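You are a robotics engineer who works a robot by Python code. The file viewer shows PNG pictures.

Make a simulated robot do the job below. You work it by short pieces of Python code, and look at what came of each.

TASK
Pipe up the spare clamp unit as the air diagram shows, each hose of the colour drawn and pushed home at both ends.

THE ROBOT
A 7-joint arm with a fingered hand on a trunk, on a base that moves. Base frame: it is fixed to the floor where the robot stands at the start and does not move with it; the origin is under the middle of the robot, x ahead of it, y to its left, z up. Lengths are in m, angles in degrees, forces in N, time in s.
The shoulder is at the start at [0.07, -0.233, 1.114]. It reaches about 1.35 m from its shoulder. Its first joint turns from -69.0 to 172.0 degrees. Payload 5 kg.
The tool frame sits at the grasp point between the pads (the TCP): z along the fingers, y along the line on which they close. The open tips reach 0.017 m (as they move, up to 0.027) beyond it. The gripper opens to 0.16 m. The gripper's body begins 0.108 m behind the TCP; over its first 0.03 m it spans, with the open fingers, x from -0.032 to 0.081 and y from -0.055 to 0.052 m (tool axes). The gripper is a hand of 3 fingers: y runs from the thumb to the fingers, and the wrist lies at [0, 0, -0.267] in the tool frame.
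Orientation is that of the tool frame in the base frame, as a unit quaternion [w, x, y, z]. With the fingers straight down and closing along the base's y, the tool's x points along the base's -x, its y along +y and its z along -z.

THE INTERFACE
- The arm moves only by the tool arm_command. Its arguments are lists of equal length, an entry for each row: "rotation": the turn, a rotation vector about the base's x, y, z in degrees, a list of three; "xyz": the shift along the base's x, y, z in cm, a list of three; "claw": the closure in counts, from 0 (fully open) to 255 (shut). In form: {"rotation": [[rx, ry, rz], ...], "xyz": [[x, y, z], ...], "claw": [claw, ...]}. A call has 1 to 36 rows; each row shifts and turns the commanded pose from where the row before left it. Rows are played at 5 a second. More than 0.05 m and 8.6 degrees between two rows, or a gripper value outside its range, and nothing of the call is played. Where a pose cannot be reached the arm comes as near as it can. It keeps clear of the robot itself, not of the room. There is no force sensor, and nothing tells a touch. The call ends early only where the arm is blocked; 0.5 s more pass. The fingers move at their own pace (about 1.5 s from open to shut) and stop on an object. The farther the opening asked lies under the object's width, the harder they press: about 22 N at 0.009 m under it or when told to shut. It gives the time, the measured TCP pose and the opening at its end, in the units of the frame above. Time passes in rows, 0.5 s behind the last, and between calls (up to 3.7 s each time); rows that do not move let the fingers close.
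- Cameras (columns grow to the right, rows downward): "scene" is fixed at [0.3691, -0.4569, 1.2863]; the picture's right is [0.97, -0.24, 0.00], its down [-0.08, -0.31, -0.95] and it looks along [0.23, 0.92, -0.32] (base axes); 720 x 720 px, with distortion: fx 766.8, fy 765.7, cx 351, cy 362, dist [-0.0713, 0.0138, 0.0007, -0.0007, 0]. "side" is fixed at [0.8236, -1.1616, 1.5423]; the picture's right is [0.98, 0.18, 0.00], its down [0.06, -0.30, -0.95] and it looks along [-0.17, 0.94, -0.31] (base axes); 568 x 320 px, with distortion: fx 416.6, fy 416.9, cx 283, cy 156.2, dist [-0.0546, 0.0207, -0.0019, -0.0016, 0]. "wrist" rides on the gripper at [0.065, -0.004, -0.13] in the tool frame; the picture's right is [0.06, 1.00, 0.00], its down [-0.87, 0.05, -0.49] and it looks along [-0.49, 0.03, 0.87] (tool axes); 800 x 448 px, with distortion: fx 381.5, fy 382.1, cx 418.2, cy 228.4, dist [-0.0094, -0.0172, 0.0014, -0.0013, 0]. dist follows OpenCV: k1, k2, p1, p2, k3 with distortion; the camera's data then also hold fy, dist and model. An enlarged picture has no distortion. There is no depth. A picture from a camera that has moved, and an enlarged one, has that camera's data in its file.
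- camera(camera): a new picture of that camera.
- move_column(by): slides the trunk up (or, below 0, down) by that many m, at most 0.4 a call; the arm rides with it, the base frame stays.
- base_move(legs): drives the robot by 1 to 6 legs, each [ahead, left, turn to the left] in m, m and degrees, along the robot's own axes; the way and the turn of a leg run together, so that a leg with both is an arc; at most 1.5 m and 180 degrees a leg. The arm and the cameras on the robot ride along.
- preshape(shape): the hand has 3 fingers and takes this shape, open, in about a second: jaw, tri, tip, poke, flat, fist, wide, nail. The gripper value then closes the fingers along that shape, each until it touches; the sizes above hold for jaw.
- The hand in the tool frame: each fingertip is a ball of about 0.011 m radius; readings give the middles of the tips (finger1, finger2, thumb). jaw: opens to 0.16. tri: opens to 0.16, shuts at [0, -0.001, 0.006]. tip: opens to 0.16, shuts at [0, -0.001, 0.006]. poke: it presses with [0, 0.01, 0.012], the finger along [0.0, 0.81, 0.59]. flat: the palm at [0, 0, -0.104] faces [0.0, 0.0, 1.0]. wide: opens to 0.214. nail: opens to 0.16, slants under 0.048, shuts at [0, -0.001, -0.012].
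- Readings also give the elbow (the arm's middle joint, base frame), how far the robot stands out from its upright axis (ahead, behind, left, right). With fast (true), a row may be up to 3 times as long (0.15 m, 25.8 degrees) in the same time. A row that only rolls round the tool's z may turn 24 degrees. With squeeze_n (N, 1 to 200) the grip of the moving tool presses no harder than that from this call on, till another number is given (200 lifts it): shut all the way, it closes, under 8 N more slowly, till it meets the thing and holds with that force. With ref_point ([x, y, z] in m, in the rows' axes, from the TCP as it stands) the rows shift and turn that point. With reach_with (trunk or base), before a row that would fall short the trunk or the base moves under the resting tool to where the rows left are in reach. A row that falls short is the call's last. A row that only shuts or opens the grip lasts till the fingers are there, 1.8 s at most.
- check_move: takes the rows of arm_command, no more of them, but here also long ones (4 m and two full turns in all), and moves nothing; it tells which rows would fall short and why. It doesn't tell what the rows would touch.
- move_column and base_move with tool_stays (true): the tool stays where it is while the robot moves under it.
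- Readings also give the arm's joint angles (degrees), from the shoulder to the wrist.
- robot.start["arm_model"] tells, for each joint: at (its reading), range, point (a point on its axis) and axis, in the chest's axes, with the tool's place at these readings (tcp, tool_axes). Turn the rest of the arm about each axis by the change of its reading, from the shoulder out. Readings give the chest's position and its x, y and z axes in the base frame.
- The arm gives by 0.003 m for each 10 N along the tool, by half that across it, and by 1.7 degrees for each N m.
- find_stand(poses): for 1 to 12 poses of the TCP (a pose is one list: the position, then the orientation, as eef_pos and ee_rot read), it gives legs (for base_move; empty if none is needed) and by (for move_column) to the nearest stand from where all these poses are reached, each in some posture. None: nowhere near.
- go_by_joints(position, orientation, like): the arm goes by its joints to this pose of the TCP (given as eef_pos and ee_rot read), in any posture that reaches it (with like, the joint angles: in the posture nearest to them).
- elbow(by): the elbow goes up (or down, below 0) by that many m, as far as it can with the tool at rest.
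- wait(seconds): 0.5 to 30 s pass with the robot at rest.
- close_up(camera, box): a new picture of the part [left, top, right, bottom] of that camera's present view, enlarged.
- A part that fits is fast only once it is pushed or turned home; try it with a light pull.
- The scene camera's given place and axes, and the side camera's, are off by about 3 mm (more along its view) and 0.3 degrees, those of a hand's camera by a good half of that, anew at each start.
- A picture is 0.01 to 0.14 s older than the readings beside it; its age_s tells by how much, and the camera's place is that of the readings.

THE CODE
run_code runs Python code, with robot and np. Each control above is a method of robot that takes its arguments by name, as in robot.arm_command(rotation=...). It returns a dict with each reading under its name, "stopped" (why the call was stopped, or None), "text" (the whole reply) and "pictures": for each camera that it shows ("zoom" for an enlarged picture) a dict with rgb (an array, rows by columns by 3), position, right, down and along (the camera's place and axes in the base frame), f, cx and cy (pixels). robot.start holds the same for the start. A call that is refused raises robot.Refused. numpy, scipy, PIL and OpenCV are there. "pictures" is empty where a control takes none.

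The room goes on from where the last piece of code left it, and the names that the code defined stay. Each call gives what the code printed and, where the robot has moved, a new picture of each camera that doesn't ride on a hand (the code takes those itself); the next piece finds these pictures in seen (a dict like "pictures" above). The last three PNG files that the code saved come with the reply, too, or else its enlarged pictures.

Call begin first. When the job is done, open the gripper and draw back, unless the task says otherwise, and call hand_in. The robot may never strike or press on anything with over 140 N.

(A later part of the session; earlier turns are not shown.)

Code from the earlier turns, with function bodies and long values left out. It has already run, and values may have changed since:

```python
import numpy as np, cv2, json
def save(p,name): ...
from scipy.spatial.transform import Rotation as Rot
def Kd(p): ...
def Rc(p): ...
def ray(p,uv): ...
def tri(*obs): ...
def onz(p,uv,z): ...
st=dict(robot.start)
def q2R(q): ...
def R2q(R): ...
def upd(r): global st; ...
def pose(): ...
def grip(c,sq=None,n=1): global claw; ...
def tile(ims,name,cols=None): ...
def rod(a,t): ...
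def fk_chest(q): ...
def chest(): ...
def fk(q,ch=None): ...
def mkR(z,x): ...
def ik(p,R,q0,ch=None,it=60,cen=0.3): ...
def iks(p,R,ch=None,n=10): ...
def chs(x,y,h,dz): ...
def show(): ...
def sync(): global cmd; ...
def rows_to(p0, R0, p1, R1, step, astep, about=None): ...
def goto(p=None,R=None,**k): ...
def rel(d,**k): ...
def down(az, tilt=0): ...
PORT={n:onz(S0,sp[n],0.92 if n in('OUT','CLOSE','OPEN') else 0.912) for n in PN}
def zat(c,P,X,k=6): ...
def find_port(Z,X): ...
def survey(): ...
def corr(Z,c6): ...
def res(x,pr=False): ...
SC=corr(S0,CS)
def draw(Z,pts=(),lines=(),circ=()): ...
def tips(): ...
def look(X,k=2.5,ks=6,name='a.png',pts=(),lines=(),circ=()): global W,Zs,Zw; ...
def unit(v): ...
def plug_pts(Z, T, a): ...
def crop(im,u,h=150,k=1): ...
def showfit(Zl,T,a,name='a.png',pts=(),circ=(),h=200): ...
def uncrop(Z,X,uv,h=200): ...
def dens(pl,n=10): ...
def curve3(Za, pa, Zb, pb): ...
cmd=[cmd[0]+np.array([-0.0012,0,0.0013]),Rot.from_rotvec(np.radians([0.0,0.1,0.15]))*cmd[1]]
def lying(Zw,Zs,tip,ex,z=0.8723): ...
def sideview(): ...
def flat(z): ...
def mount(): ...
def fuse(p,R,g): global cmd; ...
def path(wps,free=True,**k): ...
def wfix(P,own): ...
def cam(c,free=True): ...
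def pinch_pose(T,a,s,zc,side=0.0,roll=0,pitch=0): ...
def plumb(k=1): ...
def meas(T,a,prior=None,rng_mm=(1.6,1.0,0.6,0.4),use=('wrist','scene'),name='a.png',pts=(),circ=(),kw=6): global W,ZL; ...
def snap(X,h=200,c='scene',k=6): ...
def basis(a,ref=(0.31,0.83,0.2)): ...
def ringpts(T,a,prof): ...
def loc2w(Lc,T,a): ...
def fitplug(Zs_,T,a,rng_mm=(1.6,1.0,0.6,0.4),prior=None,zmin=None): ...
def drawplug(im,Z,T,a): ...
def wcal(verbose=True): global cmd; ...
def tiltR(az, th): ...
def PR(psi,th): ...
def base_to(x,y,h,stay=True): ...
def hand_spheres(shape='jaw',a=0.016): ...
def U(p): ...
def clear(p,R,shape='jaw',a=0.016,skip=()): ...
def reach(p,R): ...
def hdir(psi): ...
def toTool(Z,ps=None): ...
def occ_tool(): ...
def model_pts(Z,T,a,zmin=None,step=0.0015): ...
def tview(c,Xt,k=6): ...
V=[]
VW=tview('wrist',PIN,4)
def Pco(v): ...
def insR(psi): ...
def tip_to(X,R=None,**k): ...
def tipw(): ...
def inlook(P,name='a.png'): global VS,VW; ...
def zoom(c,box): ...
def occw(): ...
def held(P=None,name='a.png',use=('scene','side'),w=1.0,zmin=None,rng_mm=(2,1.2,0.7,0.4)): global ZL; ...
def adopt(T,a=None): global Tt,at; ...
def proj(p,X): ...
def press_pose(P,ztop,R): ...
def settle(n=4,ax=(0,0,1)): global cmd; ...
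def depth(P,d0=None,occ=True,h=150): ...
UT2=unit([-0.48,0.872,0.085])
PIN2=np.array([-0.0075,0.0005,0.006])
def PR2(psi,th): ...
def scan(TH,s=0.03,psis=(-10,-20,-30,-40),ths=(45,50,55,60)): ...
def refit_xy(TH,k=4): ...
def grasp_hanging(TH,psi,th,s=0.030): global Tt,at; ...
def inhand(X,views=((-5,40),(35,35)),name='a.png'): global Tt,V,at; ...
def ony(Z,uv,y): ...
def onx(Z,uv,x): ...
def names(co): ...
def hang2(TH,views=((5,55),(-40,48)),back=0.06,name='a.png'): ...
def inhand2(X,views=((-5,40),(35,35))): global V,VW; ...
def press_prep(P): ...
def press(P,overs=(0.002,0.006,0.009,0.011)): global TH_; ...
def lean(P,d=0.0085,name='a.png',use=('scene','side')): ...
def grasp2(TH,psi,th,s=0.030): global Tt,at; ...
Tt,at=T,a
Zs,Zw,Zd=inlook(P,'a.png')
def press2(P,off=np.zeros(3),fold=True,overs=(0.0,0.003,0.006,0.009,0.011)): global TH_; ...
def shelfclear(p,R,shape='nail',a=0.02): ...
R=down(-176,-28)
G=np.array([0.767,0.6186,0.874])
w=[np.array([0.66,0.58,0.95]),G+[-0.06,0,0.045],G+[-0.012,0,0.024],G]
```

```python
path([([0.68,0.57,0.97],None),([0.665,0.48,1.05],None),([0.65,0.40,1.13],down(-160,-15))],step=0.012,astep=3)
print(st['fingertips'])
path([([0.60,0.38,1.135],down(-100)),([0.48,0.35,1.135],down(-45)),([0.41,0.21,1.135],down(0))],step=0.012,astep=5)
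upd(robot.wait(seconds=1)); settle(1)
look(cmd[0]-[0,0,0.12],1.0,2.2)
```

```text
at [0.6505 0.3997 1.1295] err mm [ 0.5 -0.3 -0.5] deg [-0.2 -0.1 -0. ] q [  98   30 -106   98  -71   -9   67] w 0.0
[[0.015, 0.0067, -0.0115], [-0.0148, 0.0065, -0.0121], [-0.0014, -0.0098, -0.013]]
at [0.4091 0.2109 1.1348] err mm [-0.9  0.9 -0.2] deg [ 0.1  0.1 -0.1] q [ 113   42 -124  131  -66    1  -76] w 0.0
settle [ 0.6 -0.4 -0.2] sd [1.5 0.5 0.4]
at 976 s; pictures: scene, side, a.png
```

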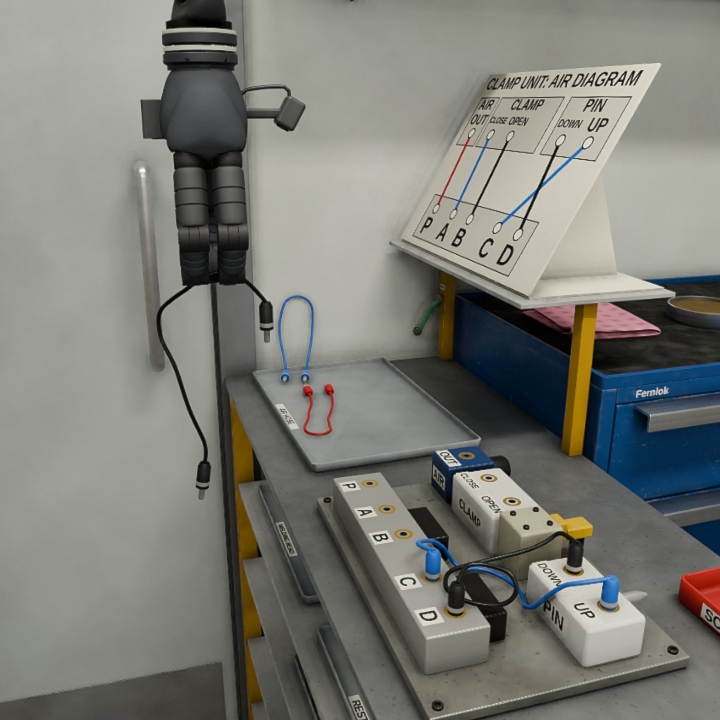

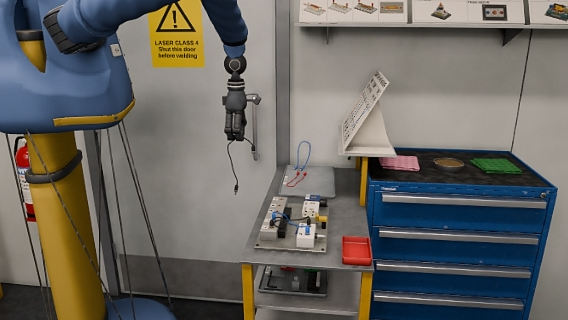

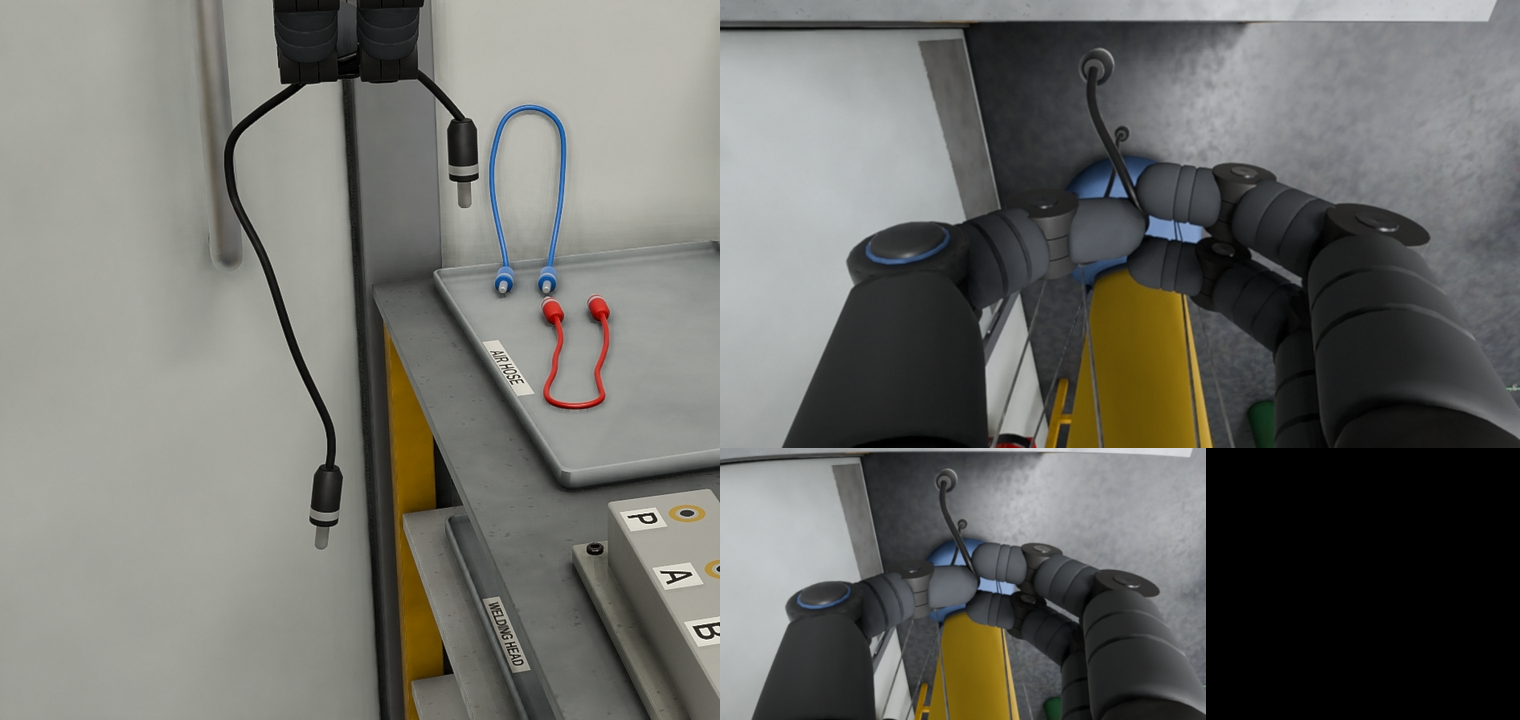

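```python
path([([0.435,0.195,1.03],None),([0.50,0.195,0.992],None),([0.572,0.195,0.985],None)],step=0.01)
upd(robot.wait(seconds=0.5))
path([([0.576,0.195,0.95],None),([0.59,0.195,0.92],None)],step=0.007)
upd(robot.wait(seconds=1))
look(np.array([0.56,0.21,0.86]),1.0,2.2)
```

```text
at [0.5718 0.197  0.9842] err mm [-0.2  2.  -0.8] deg [ 0.   0.  -0.1] q [  97   43 -122  105  -62   -2 -100] w 0.0
at [0.5881 0.1965 0.9199] err mm [-1.9  1.5 -0.1] deg [ 0.  0. -0.] q [  91   41 -122   99  -59   -4 -104] w 0.0
at 986 s; pictures: scene, side, a.png
```

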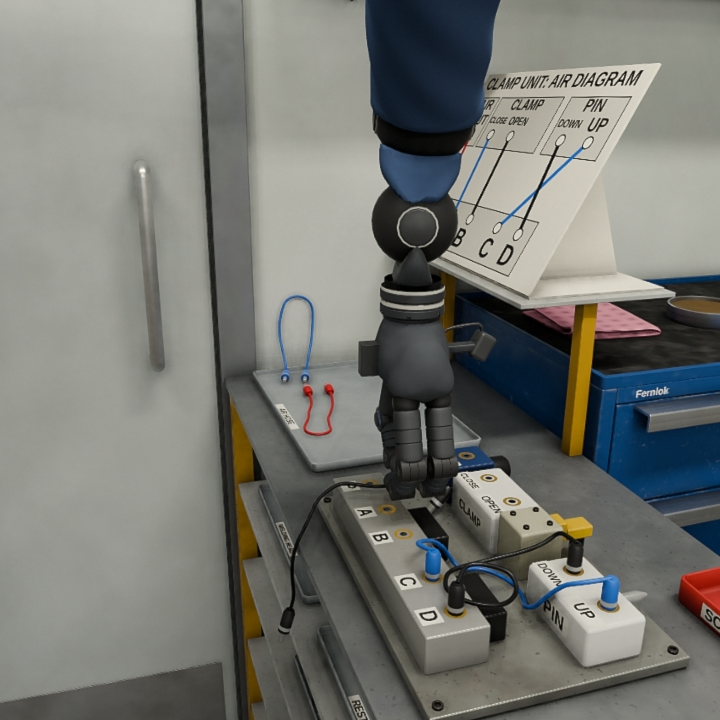

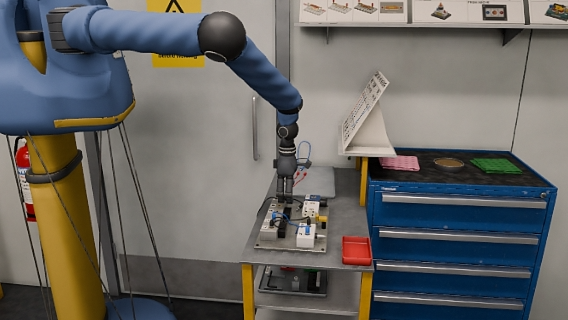

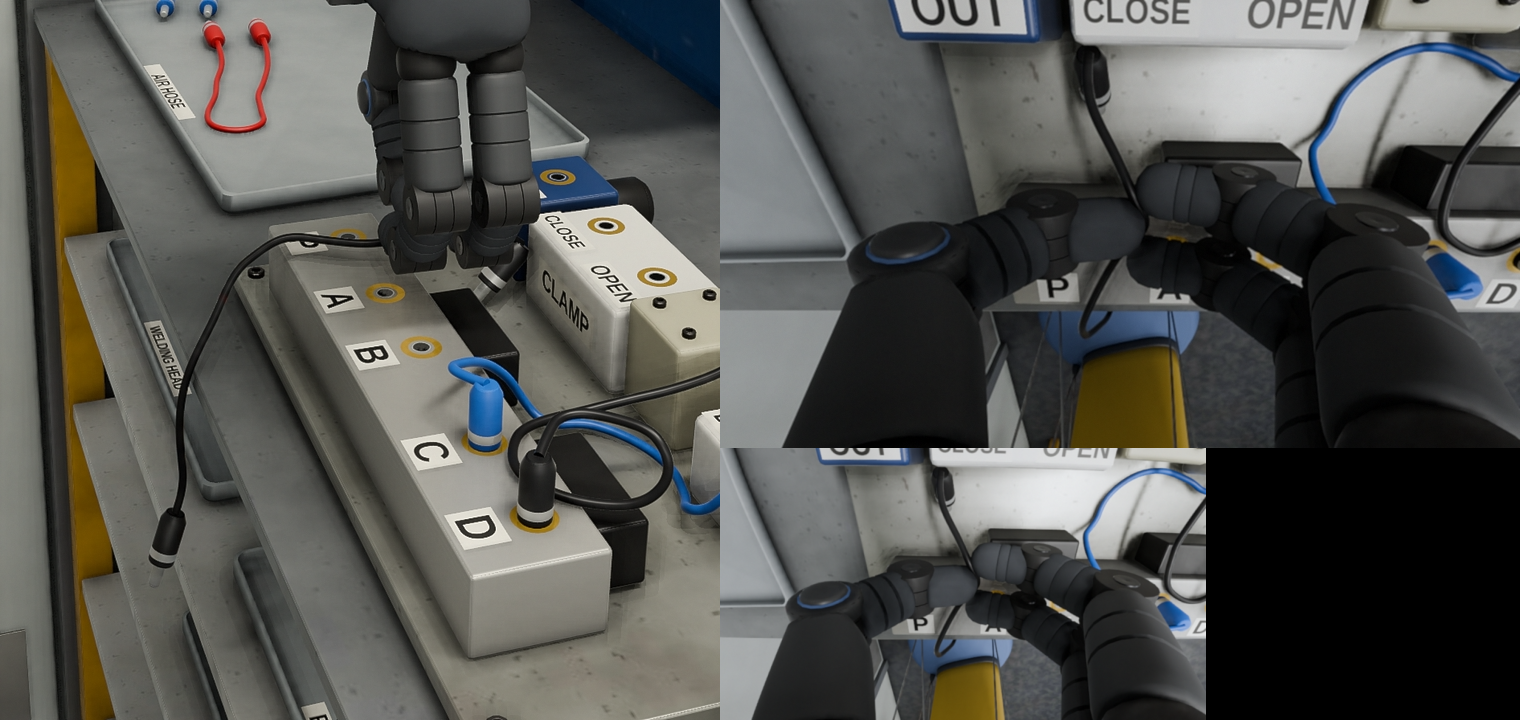

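```python
goto([0.588,0.195,0.916],step=0.004)
for c in (248,242,235,225): grip(c)
upd(robot.wait(seconds=0.5))
rel([0,0,0.03],step=0.005); rel([0,0,0.07],step=0.012)
upd(robot.preshape(shape='jaw')); grip(203)
look(np.array([0.56,0.21,0.84]),1.0,2.2)
```

```text
at [0.589  0.1961 0.9153] err mm [ 1.   1.1 -0.7] deg [ 0.  0. -0.] q [  91   41 -122   99  -58   -4 -104] w 0.0
at [0.5874 0.1964 0.9464] err mm [-0.9  1.   0.6] deg [ 0.1 -0.1 -0. ] q [  92   42 -122  100  -60   -3 -103] w 0.0178
at [0.5887 0.1957 1.0161] err mm [ 0.7 -0.   0.1] deg [-0.  -0.1 -0. ] q [  97   43 -120  104  -65   -1 -101] w 0.0178
at 997 s; pictures: scene, side, a.png
```

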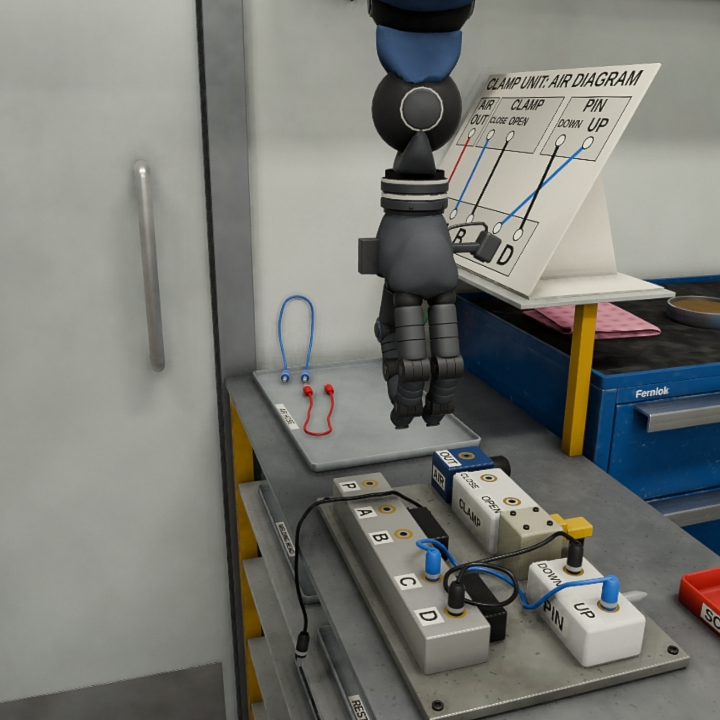

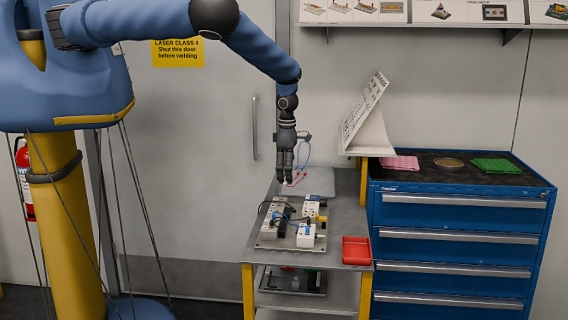

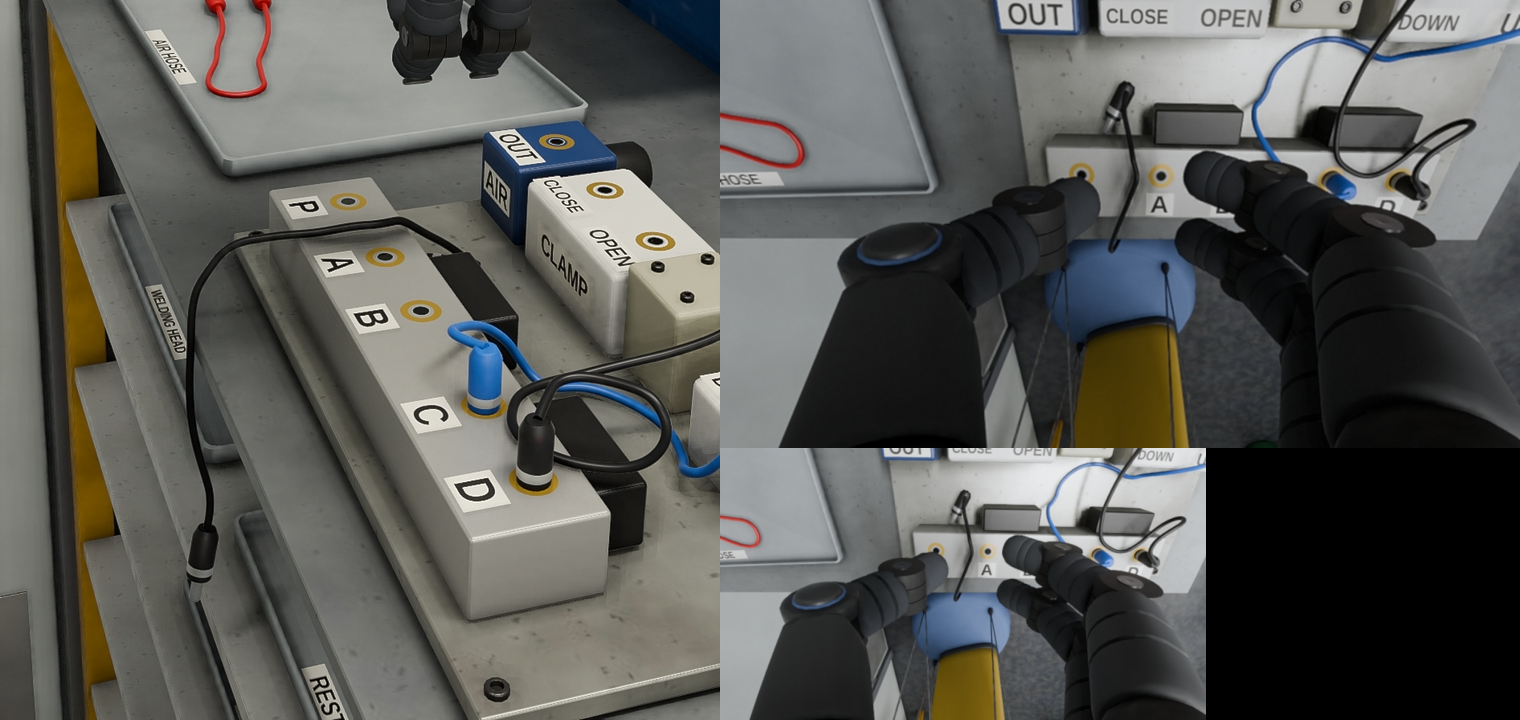

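```python
goto([0.50,0.20,1.02],step=0.02)
base_to(-0.34,0.07,20)
R=PR2(-30,48)
goto([0.40,0.22,0.98],R,step=0.02,astep=5)
TH=np.array([0.478,0.208,0.715])
goto(TH+[0,0,0.03]-R.apply(PIN2)-0.075*hdir(-30),R,step=0.02); settle(2)
look(TH+[0,0,0.02],2.5,6,pts=[TH])
```

```text
at [0.5001 0.199  1.0202] err mm [ 0.1 -1.   0.2] deg [-0.  -0.1 -0. ] q [  98   44 -120  115  -65   -5  -92] w 0.0336
base [-0.3392, 0.0715, 19.9] tool err [ 0.3 -0.5  0. ] q [  94.   28. -116.   88.  -66.    5. -100.] elbow [0.3668, -0.1689, 1.556]
at [0.4009 0.2228 0.9803] err mm [0.9 2.8 0.3] deg [ 0.1 -0.  -0.1] q [  97   -8 -142   97  -82  -15  -49] w 0.0336
at [0.4172 0.2513 0.7543] err mm [1.8 1.9 0.8] deg [-0.  -0.1 -0.2] q [  73   -9 -142   66  -80  -27  -63] w 0.0336
settle [0.4 0.4 0.2] sd [1.2 0.6 0.6]
at 1010 s; pictures: scene, side, a.png
```

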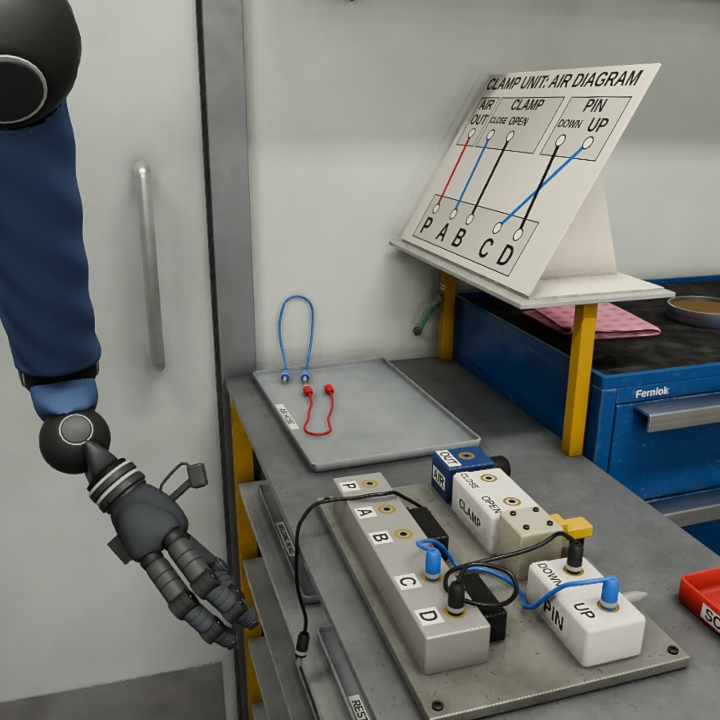

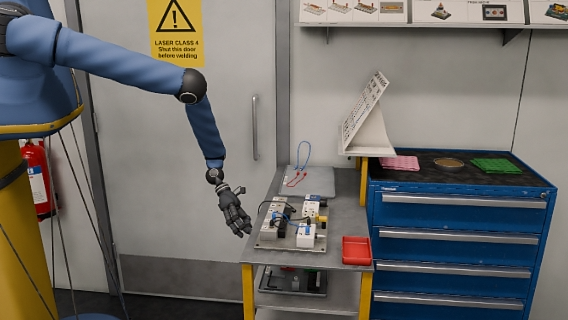

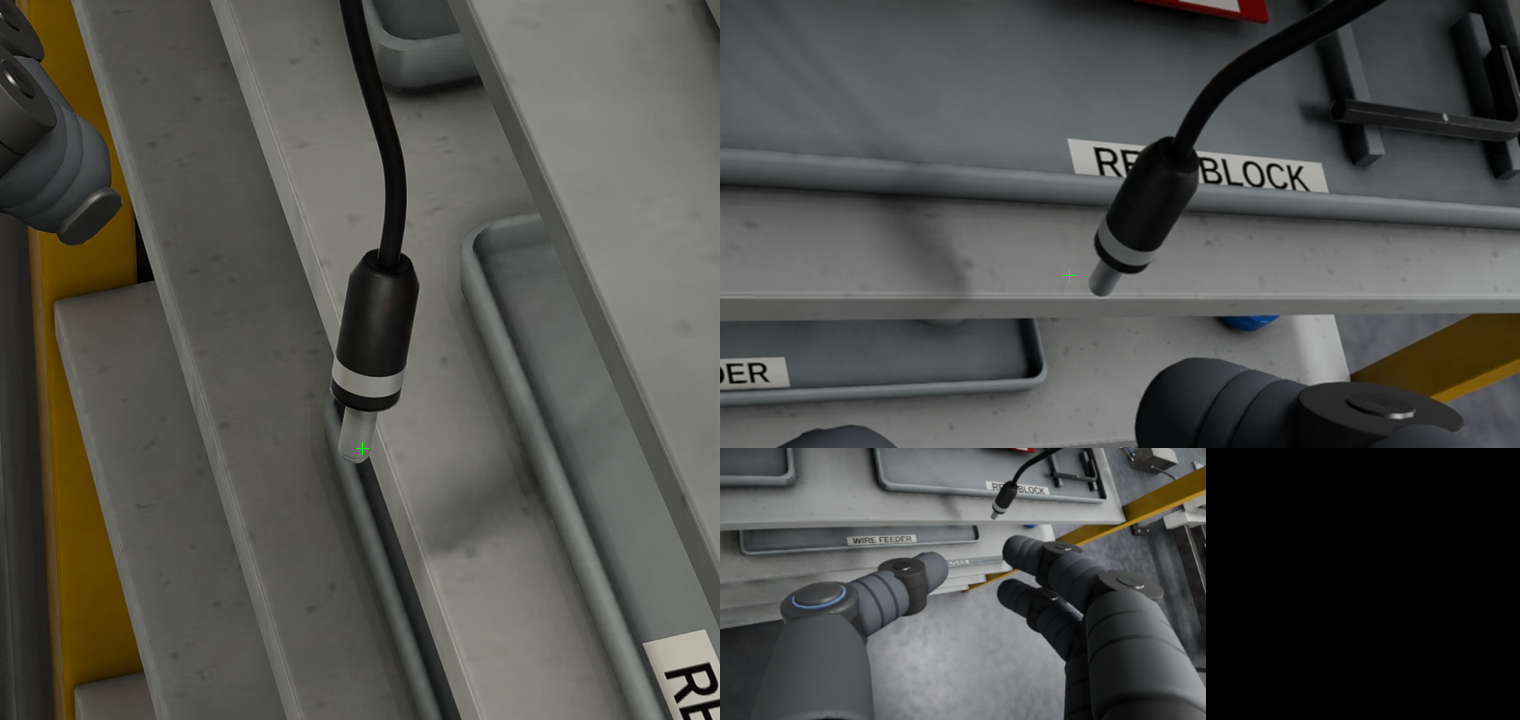

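```python
TH,e=tri((Zs,(353,457)),(Zw,(1100-720,289))); TE,e2=tri((Zs,(388,260)),(Zw,(1180-720,152))); print(TH,TE,e,e2)
def hang3(TH,a,views=((0,55),(-40,48)),back=0.06,name='a.png'):
    Zl=[]
    for psi,th in views:
        R=PR2(psi,th); goto(TH+a*0.03-R.apply(PIN2)-back*hdir(psi),R,step=0.012,astep=4,verbose=False); settle(3)
        W=cam('wrist'); Z=zat('wrist',W,TH+a*0.02,4); Z['occ']=occw(); Zl.append(Z)
    T,a=fitplug(Zl,TH,a,rng_mm=(3,2,1.2,0.7,0.4))
    showfit(Zl,T,a,name); print('hang',T,a,'moved',np.round((T-TH)*1000,1)); return T,a
TH,aH=hang3(TH,unit(TE-TH))
def rotto(a):
    v=np.cross([0,0,1.],a); s=np.linalg.norm(v); return Rot.from_rotvec(v/max(s,1e-9)*np.arcsin(s))
def scan3(TH,aH,psis=(-20,-30,-40),ths=(48,52,56)):
  for psi in psis:
    row=[]
    for th in ths:
        R=rotto(aH)*PR2(psi,th); p=TH+aH*0.03-R.apply(PIN2); c=clear(p,R,a=0.027); k=list(c)[0]
        row.append('%d:%s %.0f %s'%(th,k,c[k],'ok' if reach(p,R) else 'NO'))
    print(psi,row)
scan3(TH,aH)
```

```text
[0.4746 0.2023 0.7178] [0.4828 0.2066 0.756 ] [0.0009 0.0009] [0.0008 0.0008]
settle [-0.3 -0.8  0. ] sd [0.8 0.8 0.8]
settle [-0.   0.1 -0.5] sd [0.3 0.1 0.4]
hang [0.4738 0.2006 0.7166] [0.2048 0.1055 0.9731] moved [-0.8 -1.7 -1.2]
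-20 ['48:rail -3 ok', '52:rail 1 ok', '56:rail 4 ok']
-30 ['48:top -4 ok', '52:top -7 ok', '56:top -6 ok']
-40 ['48:top -8 ok', '52:top -11 ok', '56:top -15 ok']
at 1017 s; pictures: scene, side, a.png
```

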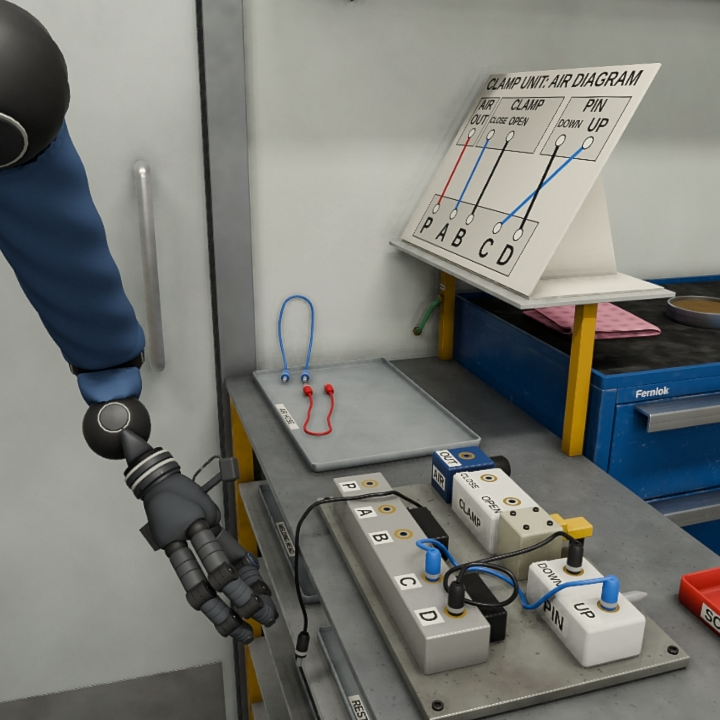

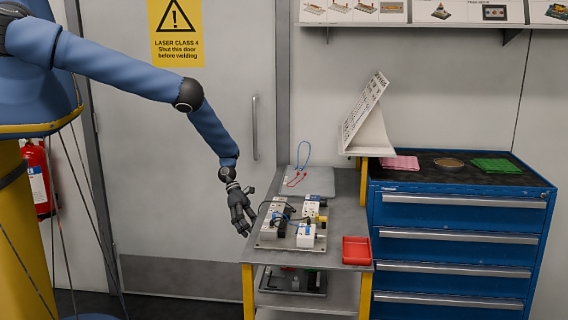

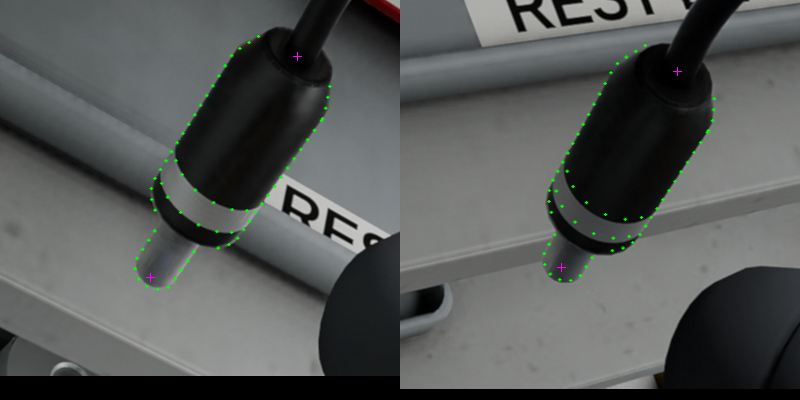

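```python
Tv=TH+aH*0.03-[0,0,0.03]
scan(Tv,psis=(-15,-22,-30,-38),ths=(42,45,48,51))
```

```text
-15 ['42:rail 4 ok', '45:rail 7 ok', '48:rail 9 ok', '51:rail 12 ok']
-22 ['42:rail 8 ok', '45:rail 10 ok', '48:rail 12 ok', '51:rail 15 ok']
-30 ['42:top 9 ok', '45:top 10 ok', '48:top 11 ok', '51:top 14 ok']
-38 ['42:top 7 ok', '45:top 5 ok', '48:top 5 ok', '51:top 5 ok']
at 1017 s; pictures: scene, side
```

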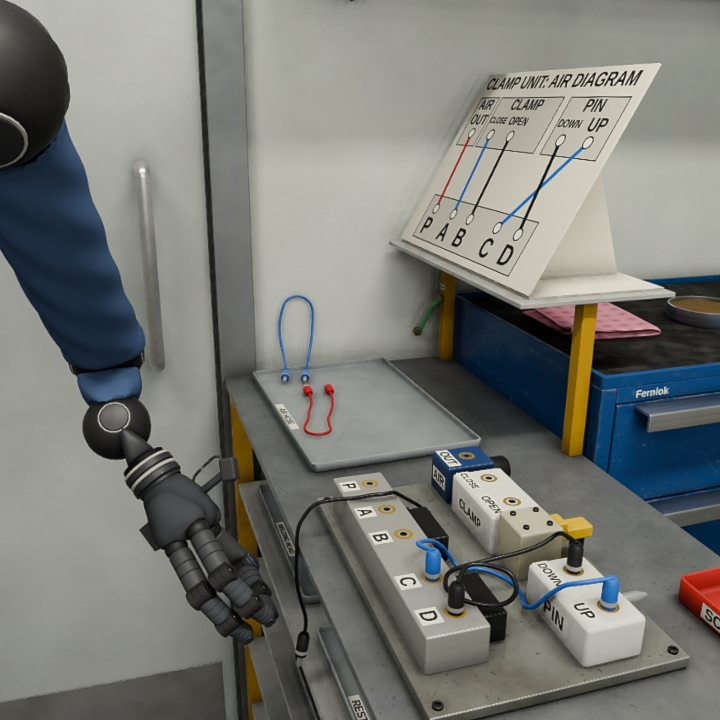

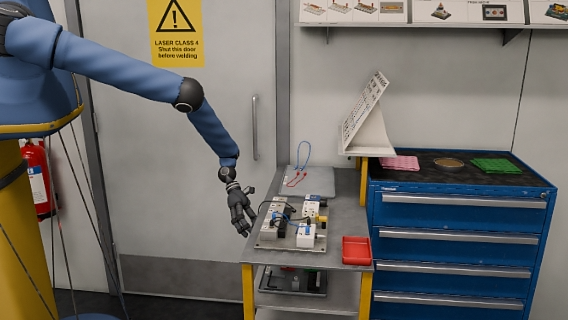

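```python
def refit3(TH,aH,k=4):
    W=cam('wrist'); Zw=zat('wrist',W,TH+aH*0.025,k); Zw['occ']=occw(); z0=(TH+aH*0.03)[2]
    T,a=fitplug([Zw],TH,aH,rng_mm=(3,2,1.2,0.7,0.4),prior=lambda T,a:np.r_[np.tile((a-aH)*1.0,30),np.tile(((T+a*0.03)[2]-z0)*60,200)])
    print('refit',np.round((T+a*0.03-TH-aH*0.03)*1000,1),np.round(a,2)); return T,a,crop(drawplug(draw(Zw,pts=[cmd[0]+cmd[1].apply(PIN2)]),Zw,T,a),proj(Zw,T+a*0.025),170)
def grasp3(TH,aH,psi,th,s=0.030):
    global Tt,at
    R=PR2(psi,th); h=hdir(psi); ims=[]
    pp=lambda T,a:T+a*s-R.apply(PIN2)
    goto(pp(TH,aH)-0.04*h+[-0.005,0,0],R,step=0.01,astep=3); settle(2)
    TH,aH,im=refit3(TH,aH); ims.append(im)
    goto(pp(TH,aH)+R.apply(UT2)*0.001,step=0.004,free=False); upd(robot.wait(seconds=1))
    print('pose err',np.round((pose()[0]-cmd[0])*1000,1))
    TH,aH,im=refit3(TH,aH); ims.append(im)
    goto(pp(TH,aH),step=0.003,free=False)
    grip(222); grip(255,sq=6); print(st['fingertips'])
    grip(255,sq=14,n=4); print(st['fingertips'])
    p0=cmd[0].copy()
    wp=[p0+d for d in np.array([[-0.014,0.002,0.003],[-0.027,0.003,0.016],[-0.036,0.003,0.05],[-0.036,0.003,0.10]])]
    print([list(clear(p,R,a=0.002).items())[0] for p in wp])
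    path([(p,None) for p in wp[:2]],step=0.005); print(st['fingertips'])
    W=cam('wrist'); X=cmd[0]+cmd[1].apply(PIN2); Z=zat('wrist',W,X,3); ims.append(crop(Z['rgb'],proj(Z,X),170))
    tile(ims,'a.png')
    at=unit(np.array([0.49,0.48,-0.725])); Tt=np.array([-0.0082,0.002,0.0065])-at*0.0272
    return wp
wp=grasp3(TH+[0,0,0.0005],aH,-25,43)
```

```text
at [0.4432 0.2254 0.7542] err mm [ 1.9  0.9 -0.5] deg [0.1 0.1 0.1] q [  75   -1 -137   72  -74  -33  -72] w 0.0336
settle [ 1.   0.2 -0.2] sd [0.6 0.4 0.4]
refit [ 0.   1.1 -0.2] [0.19 0.11 0.98]
at [0.482  0.2081 0.7548] err mm [-0.2  0.4  0.3] deg [ 0. -0.  0.] q [  74    2 -134   70  -72  -35  -79] w 0.0336
pose err [-0.2  0.4  0.4]
refit [ 0.6  0.  -0.1] [0.19 0.12 0.97]
at [0.4816 0.2091 0.7545] err mm [-1.6  0.4  0.1] deg [-0.1  0.1 -0.1] q [  74    2 -134   70  -72  -35  -79] w 0.0336
[[0.0148, 0.0061, 0.0067], [-0.0151, 0.017, 0.0053], [0.0007, -0.0134, 0.0046]]
[[0.0145, 0.002, 0.0039], [-0.0153, 0.0156, 0.0064], [0.0005, -0.01, 0.0038]]
[('rail', np.float64(20.5)), ('rail', np.float64(24.6)), ('rail', np.float64(17.0)), ('top', np.float64(5.0))]
at [0.4559 0.2125 0.772 ] err mm [-0.3  0.8  1.6] deg [ 0.1 -0.   0.1] q [  75    2 -134   74  -76  -36  -74] w 0.001
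[[0.0145, 0.002, 0.0039], [-0.0153, 0.0156, 0.0064], [0.0005, -0.01, 0.0038]]
at 1029 s; pictures: scene, side, a.png
```

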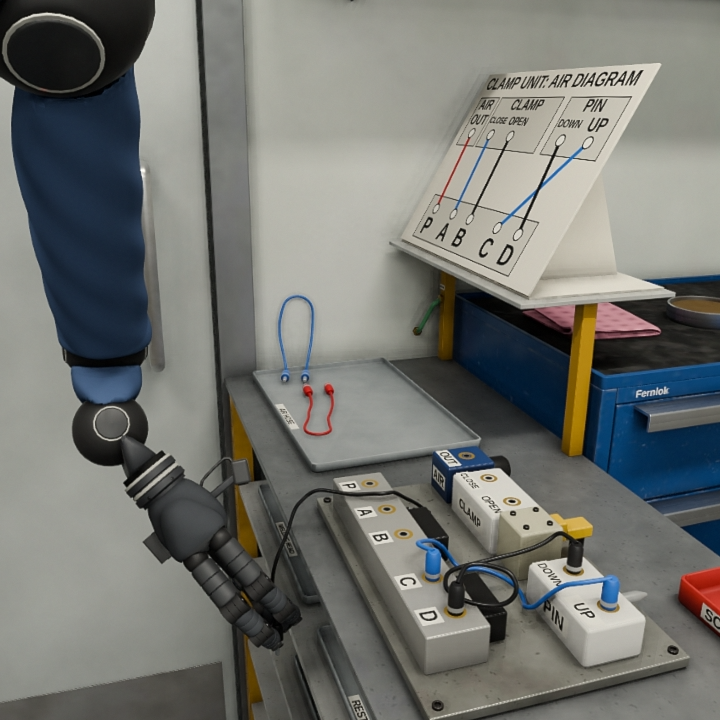

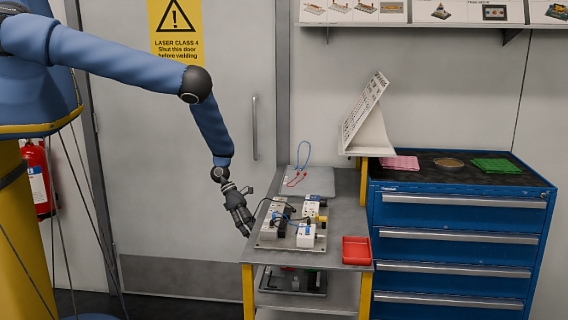

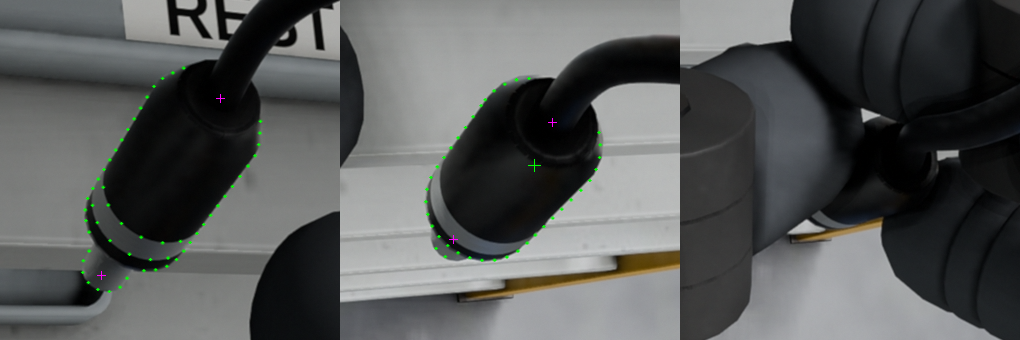

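```python
path([(wp[2]+[-0.015,0,0],None),(wp[3]+[-0.02,0,0],None)],step=0.01)
tip_to([0.43,0.21,0.93],step=0.012)
T,a=inhand2([0.50,0.15,1.0])
```

```text
at [0.4268 0.212  0.8528] err mm [-0.4  0.3 -1.6] deg [ 0.  -0.1 -0.1] q [  83    2 -134   86  -82  -32  -65] w 0.001
at [0.432  0.2127 0.9661] err mm [0.9 0.1 0.5] deg [ 0.  -0.  -0.1] q [  95   -1 -140   96  -78  -22  -60] w 0.001
settle [-0.3  0.4  0.8] sd [0.4 1.2 0.3]
settle [ 0.6 -1.3 -0.3] sd [0.5 0.7 0.5]
shift [-0.5 -2.1  1.2] turn 12.3 s 0.0286 tilt 53.2
at 1042 s; pictures: scene, side, b.png, a.png
```

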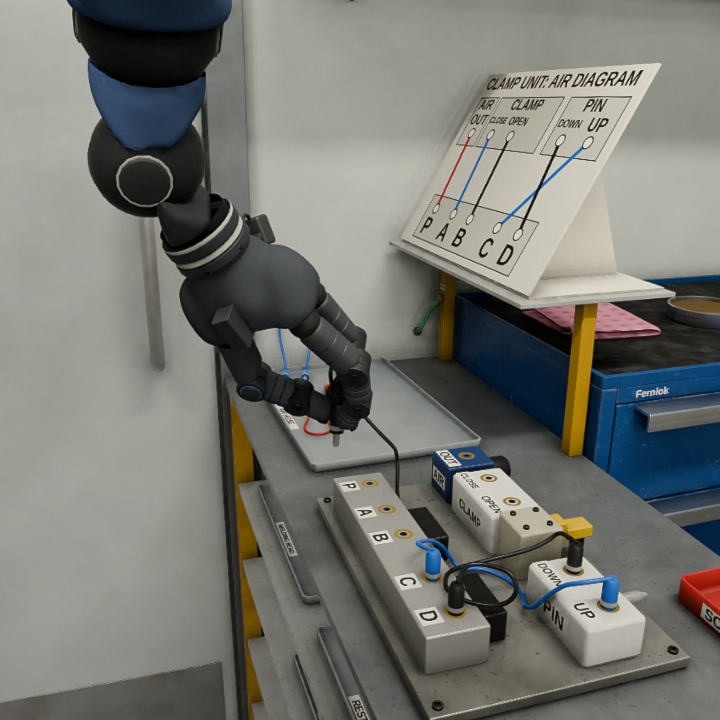

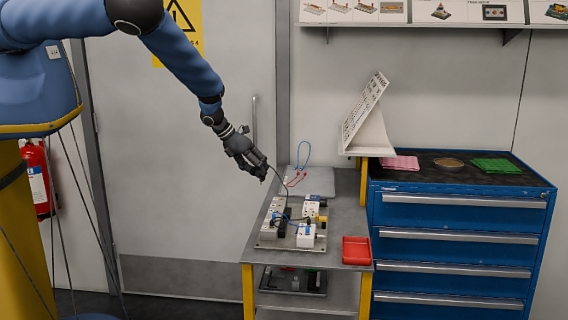

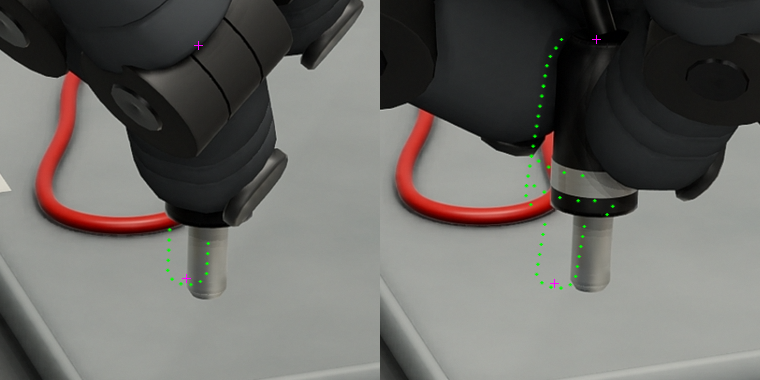

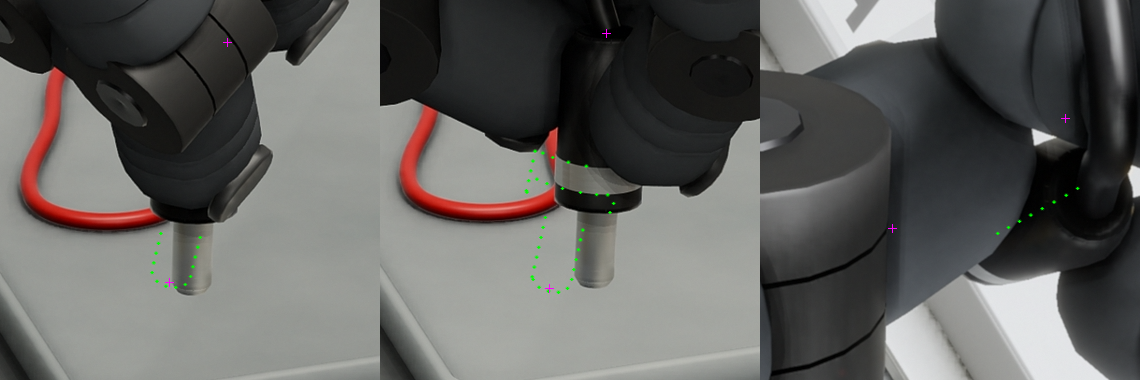

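```python
def reseed(u0,u1,top1=None):
    c0=Tt+at*0.015
    T,e=tri((V[0],uncrop(V[0],c0,u0,h=190)),(V[1],uncrop(V[1],c0,(u1[0]-380,u1[1]),h=190))); print(T,e)
    ag=unit(np.array([-0.0078,0.002,0.006])-T)
    T,a=fitplug(V,T,ag,rng_mm=(2,1.5,1,0.7,0.4),prior=lambda T,a:np.tile((a-ag)*0.3,2))
    print(T,a,ag,'s',round((PIN2-T)@a,4),'tilt',np.degrees(np.arccos(-a[2])).round(1))
    showfit(V+[VW],T,a,'a.png',h=190); return T,a
T,a=reseed((206,293),(590,287))
```

```text
[-0.0225 -0.0058  0.0281] [0.0002 0.0002]
[-0.0223 -0.0061  0.0282] [ 0.5441  0.3615 -0.7571] [ 0.5312  0.2816 -0.7991] s 0.0272 tilt 40.8
at 1042 s; pictures: a.png
```

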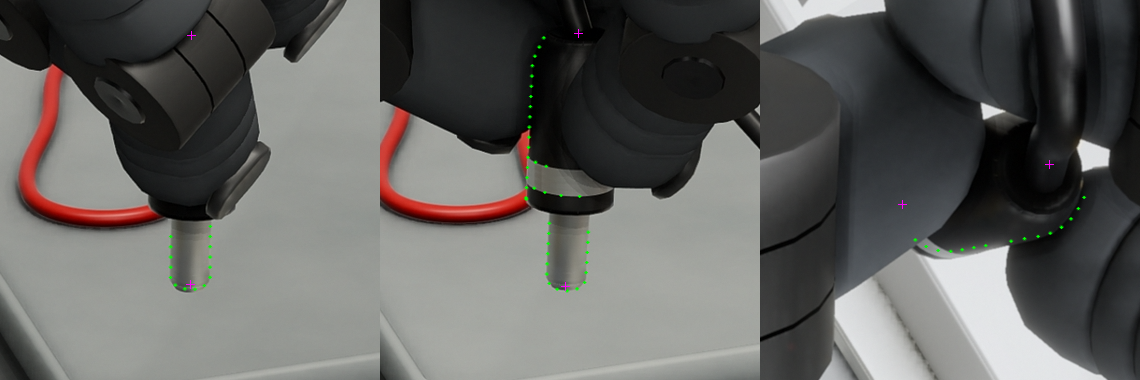

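```python
Tt,at=T,a
P=PORT['OPEN']
for psi in (-50,-40,-30,-20,-10,0,10,20):
    R=insR(psi); p=P-[0,0,0.0075]-R.apply(Tt)
    print(psi, {k:float(v) for k,v in clear(p,R,a=0.002).items()},{k:float(v) for k,v in clear(p,R,a=0.02).items()}, reach(p,R), [np.round((p+R.apply(t)-P)*1000) for t in st['fingertips']])
Zq=zat('scene',SC,P+[0,-0.02,0.0],6); save(draw(Zq,pts=[P]),'a.png')
print(U(P), U(PORT['CLOSE']))
```

```text
-50 {'clamp': 5.1, 'head': 16.6, 'air': 31.5} {'clamp': 5.8, 'head': 6.9, 'air': 24.3} True [array([17.,  1., 34.]), array([-11.,  -9.,  21.]), array([10., 13., 22.])]
-40 {'clamp': 5.1, 'head': 14.8, 'air': 31.5} {'head': 5.4, 'clamp': 5.8, 'air': 24.0} True [array([17.,  4., 34.]), array([-10., -10.,  21.]), array([ 8., 14., 22.])]
-30 {'clamp': 5.1, 'head': 13.1, 'air': 32.2} {'head': 4.3, 'clamp': 5.8, 'air': 24.5} True [array([16.,  6., 34.]), array([ -8., -12.,  21.]), array([ 5., 15., 22.])]
-20 {'clamp': 5.1, 'head': 11.5, 'arm': 32.7} {'head': 3.5, 'clamp': 5.8, 'arm': 25.1} True [array([15.,  9., 34.]), array([ -6., -13.,  21.]), array([ 2., 16., 22.])]
-10 {'clamp': 5.1, 'head': 10.1, 'arm': 31.7} {'head': 3.1, 'clamp': 5.8, 'arm': 23.4} True [array([13., 12., 34.]), array([ -3., -14.,  21.]), array([-0., 16., 22.])]
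0 {'clamp': 5.1, 'head': 8.9, 'arm': 30.2} {'head': 3.0, 'clamp': 5.8, 'arm': 22.0} True [array([11., 14., 34.]), array([ -1., -14.,  21.]), array([-3., 16., 22.])]
10 {'clamp': 5.1, 'head': 7.9, 'arm': 28.7} {'head': 3.2, 'clamp': 5.8, 'arm': 21.2} True [array([ 8., 15., 34.]), array([  2., -14.,  21.]), array([-6., 15., 22.])]
20 {'clamp': 5.1, 'head': 7.2, 'arm': 27.4} {'head': 3.6, 'clamp': 5.8, 'arm': 20.9} True [array([ 5., 16., 34.]), array([  4., -14.,  21.]), array([-8., 14., 22.])]
[0.1175 0.0138 0.9183] [0.1175 0.0656 0.9184]
at 1042 s; pictures: scene, side, a.png
```

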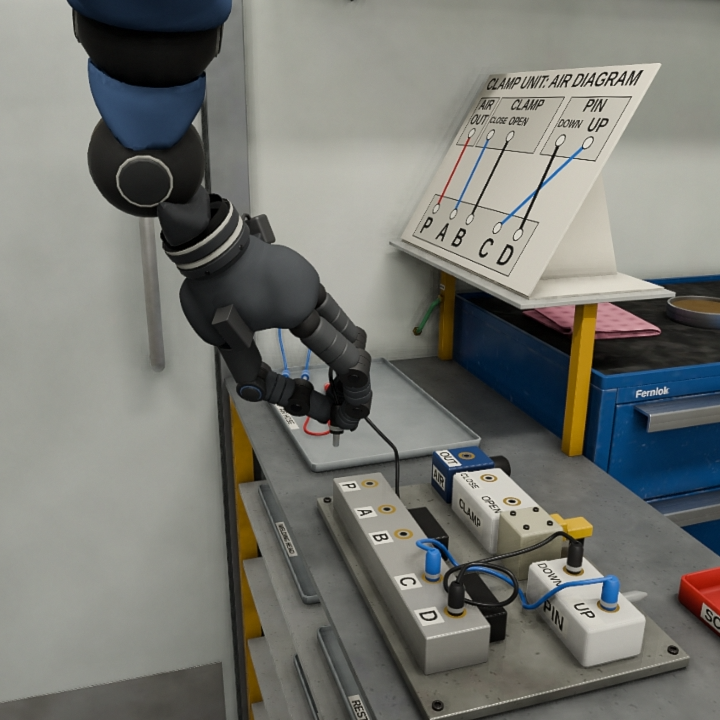

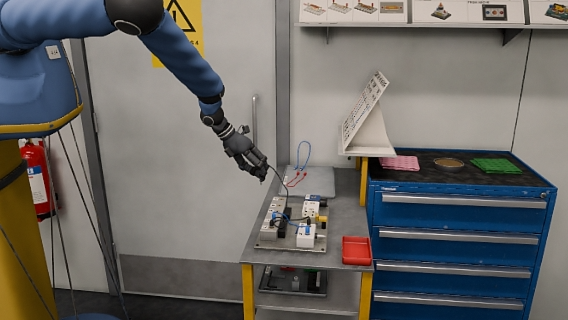

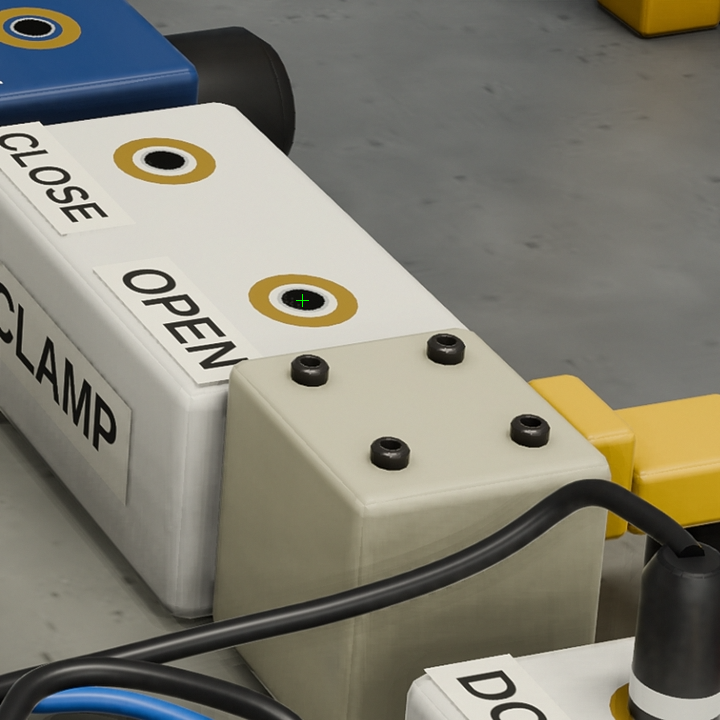

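```python
R=insR(0)
tip_to([0.55,0.2,1.08],R,step=0.012,astep=3,verbose=False)
tip_to([0.56,0.2,1.21],R,step=0.01); upd(robot.wait(seconds=1))
look(np.array([0.58,0.2,1.05]),1.0,1.8,name='b.png')
tip_to([0.40,0.15,1.20],step=0.013,verbose=False)
tip_to([0.40,0.13,1.02],step=0.012); upd(robot.wait(seconds=1)); print(st['elbow'])
look(np.array([0.48,0.15,0.92]),1.0,1.8)
```

```text
at [0.5577 0.2066 1.2455] err mm [-0.5 -0.7 -0.2] deg [-0.2  0.2  0.2] q [ 111   28 -118  108  -74  -28 -115] w 0.0009
at [0.3988 0.1381 1.0565] err mm [0.6 0.8 0.8] deg [-0.1 -0.  -0. ] q [ 105   19 -138  124  -70  -45  -87] w 0.0009
[0.357, -0.0962, 1.6404]
at 1057 s; pictures: scene, side, b.png, a.png
```

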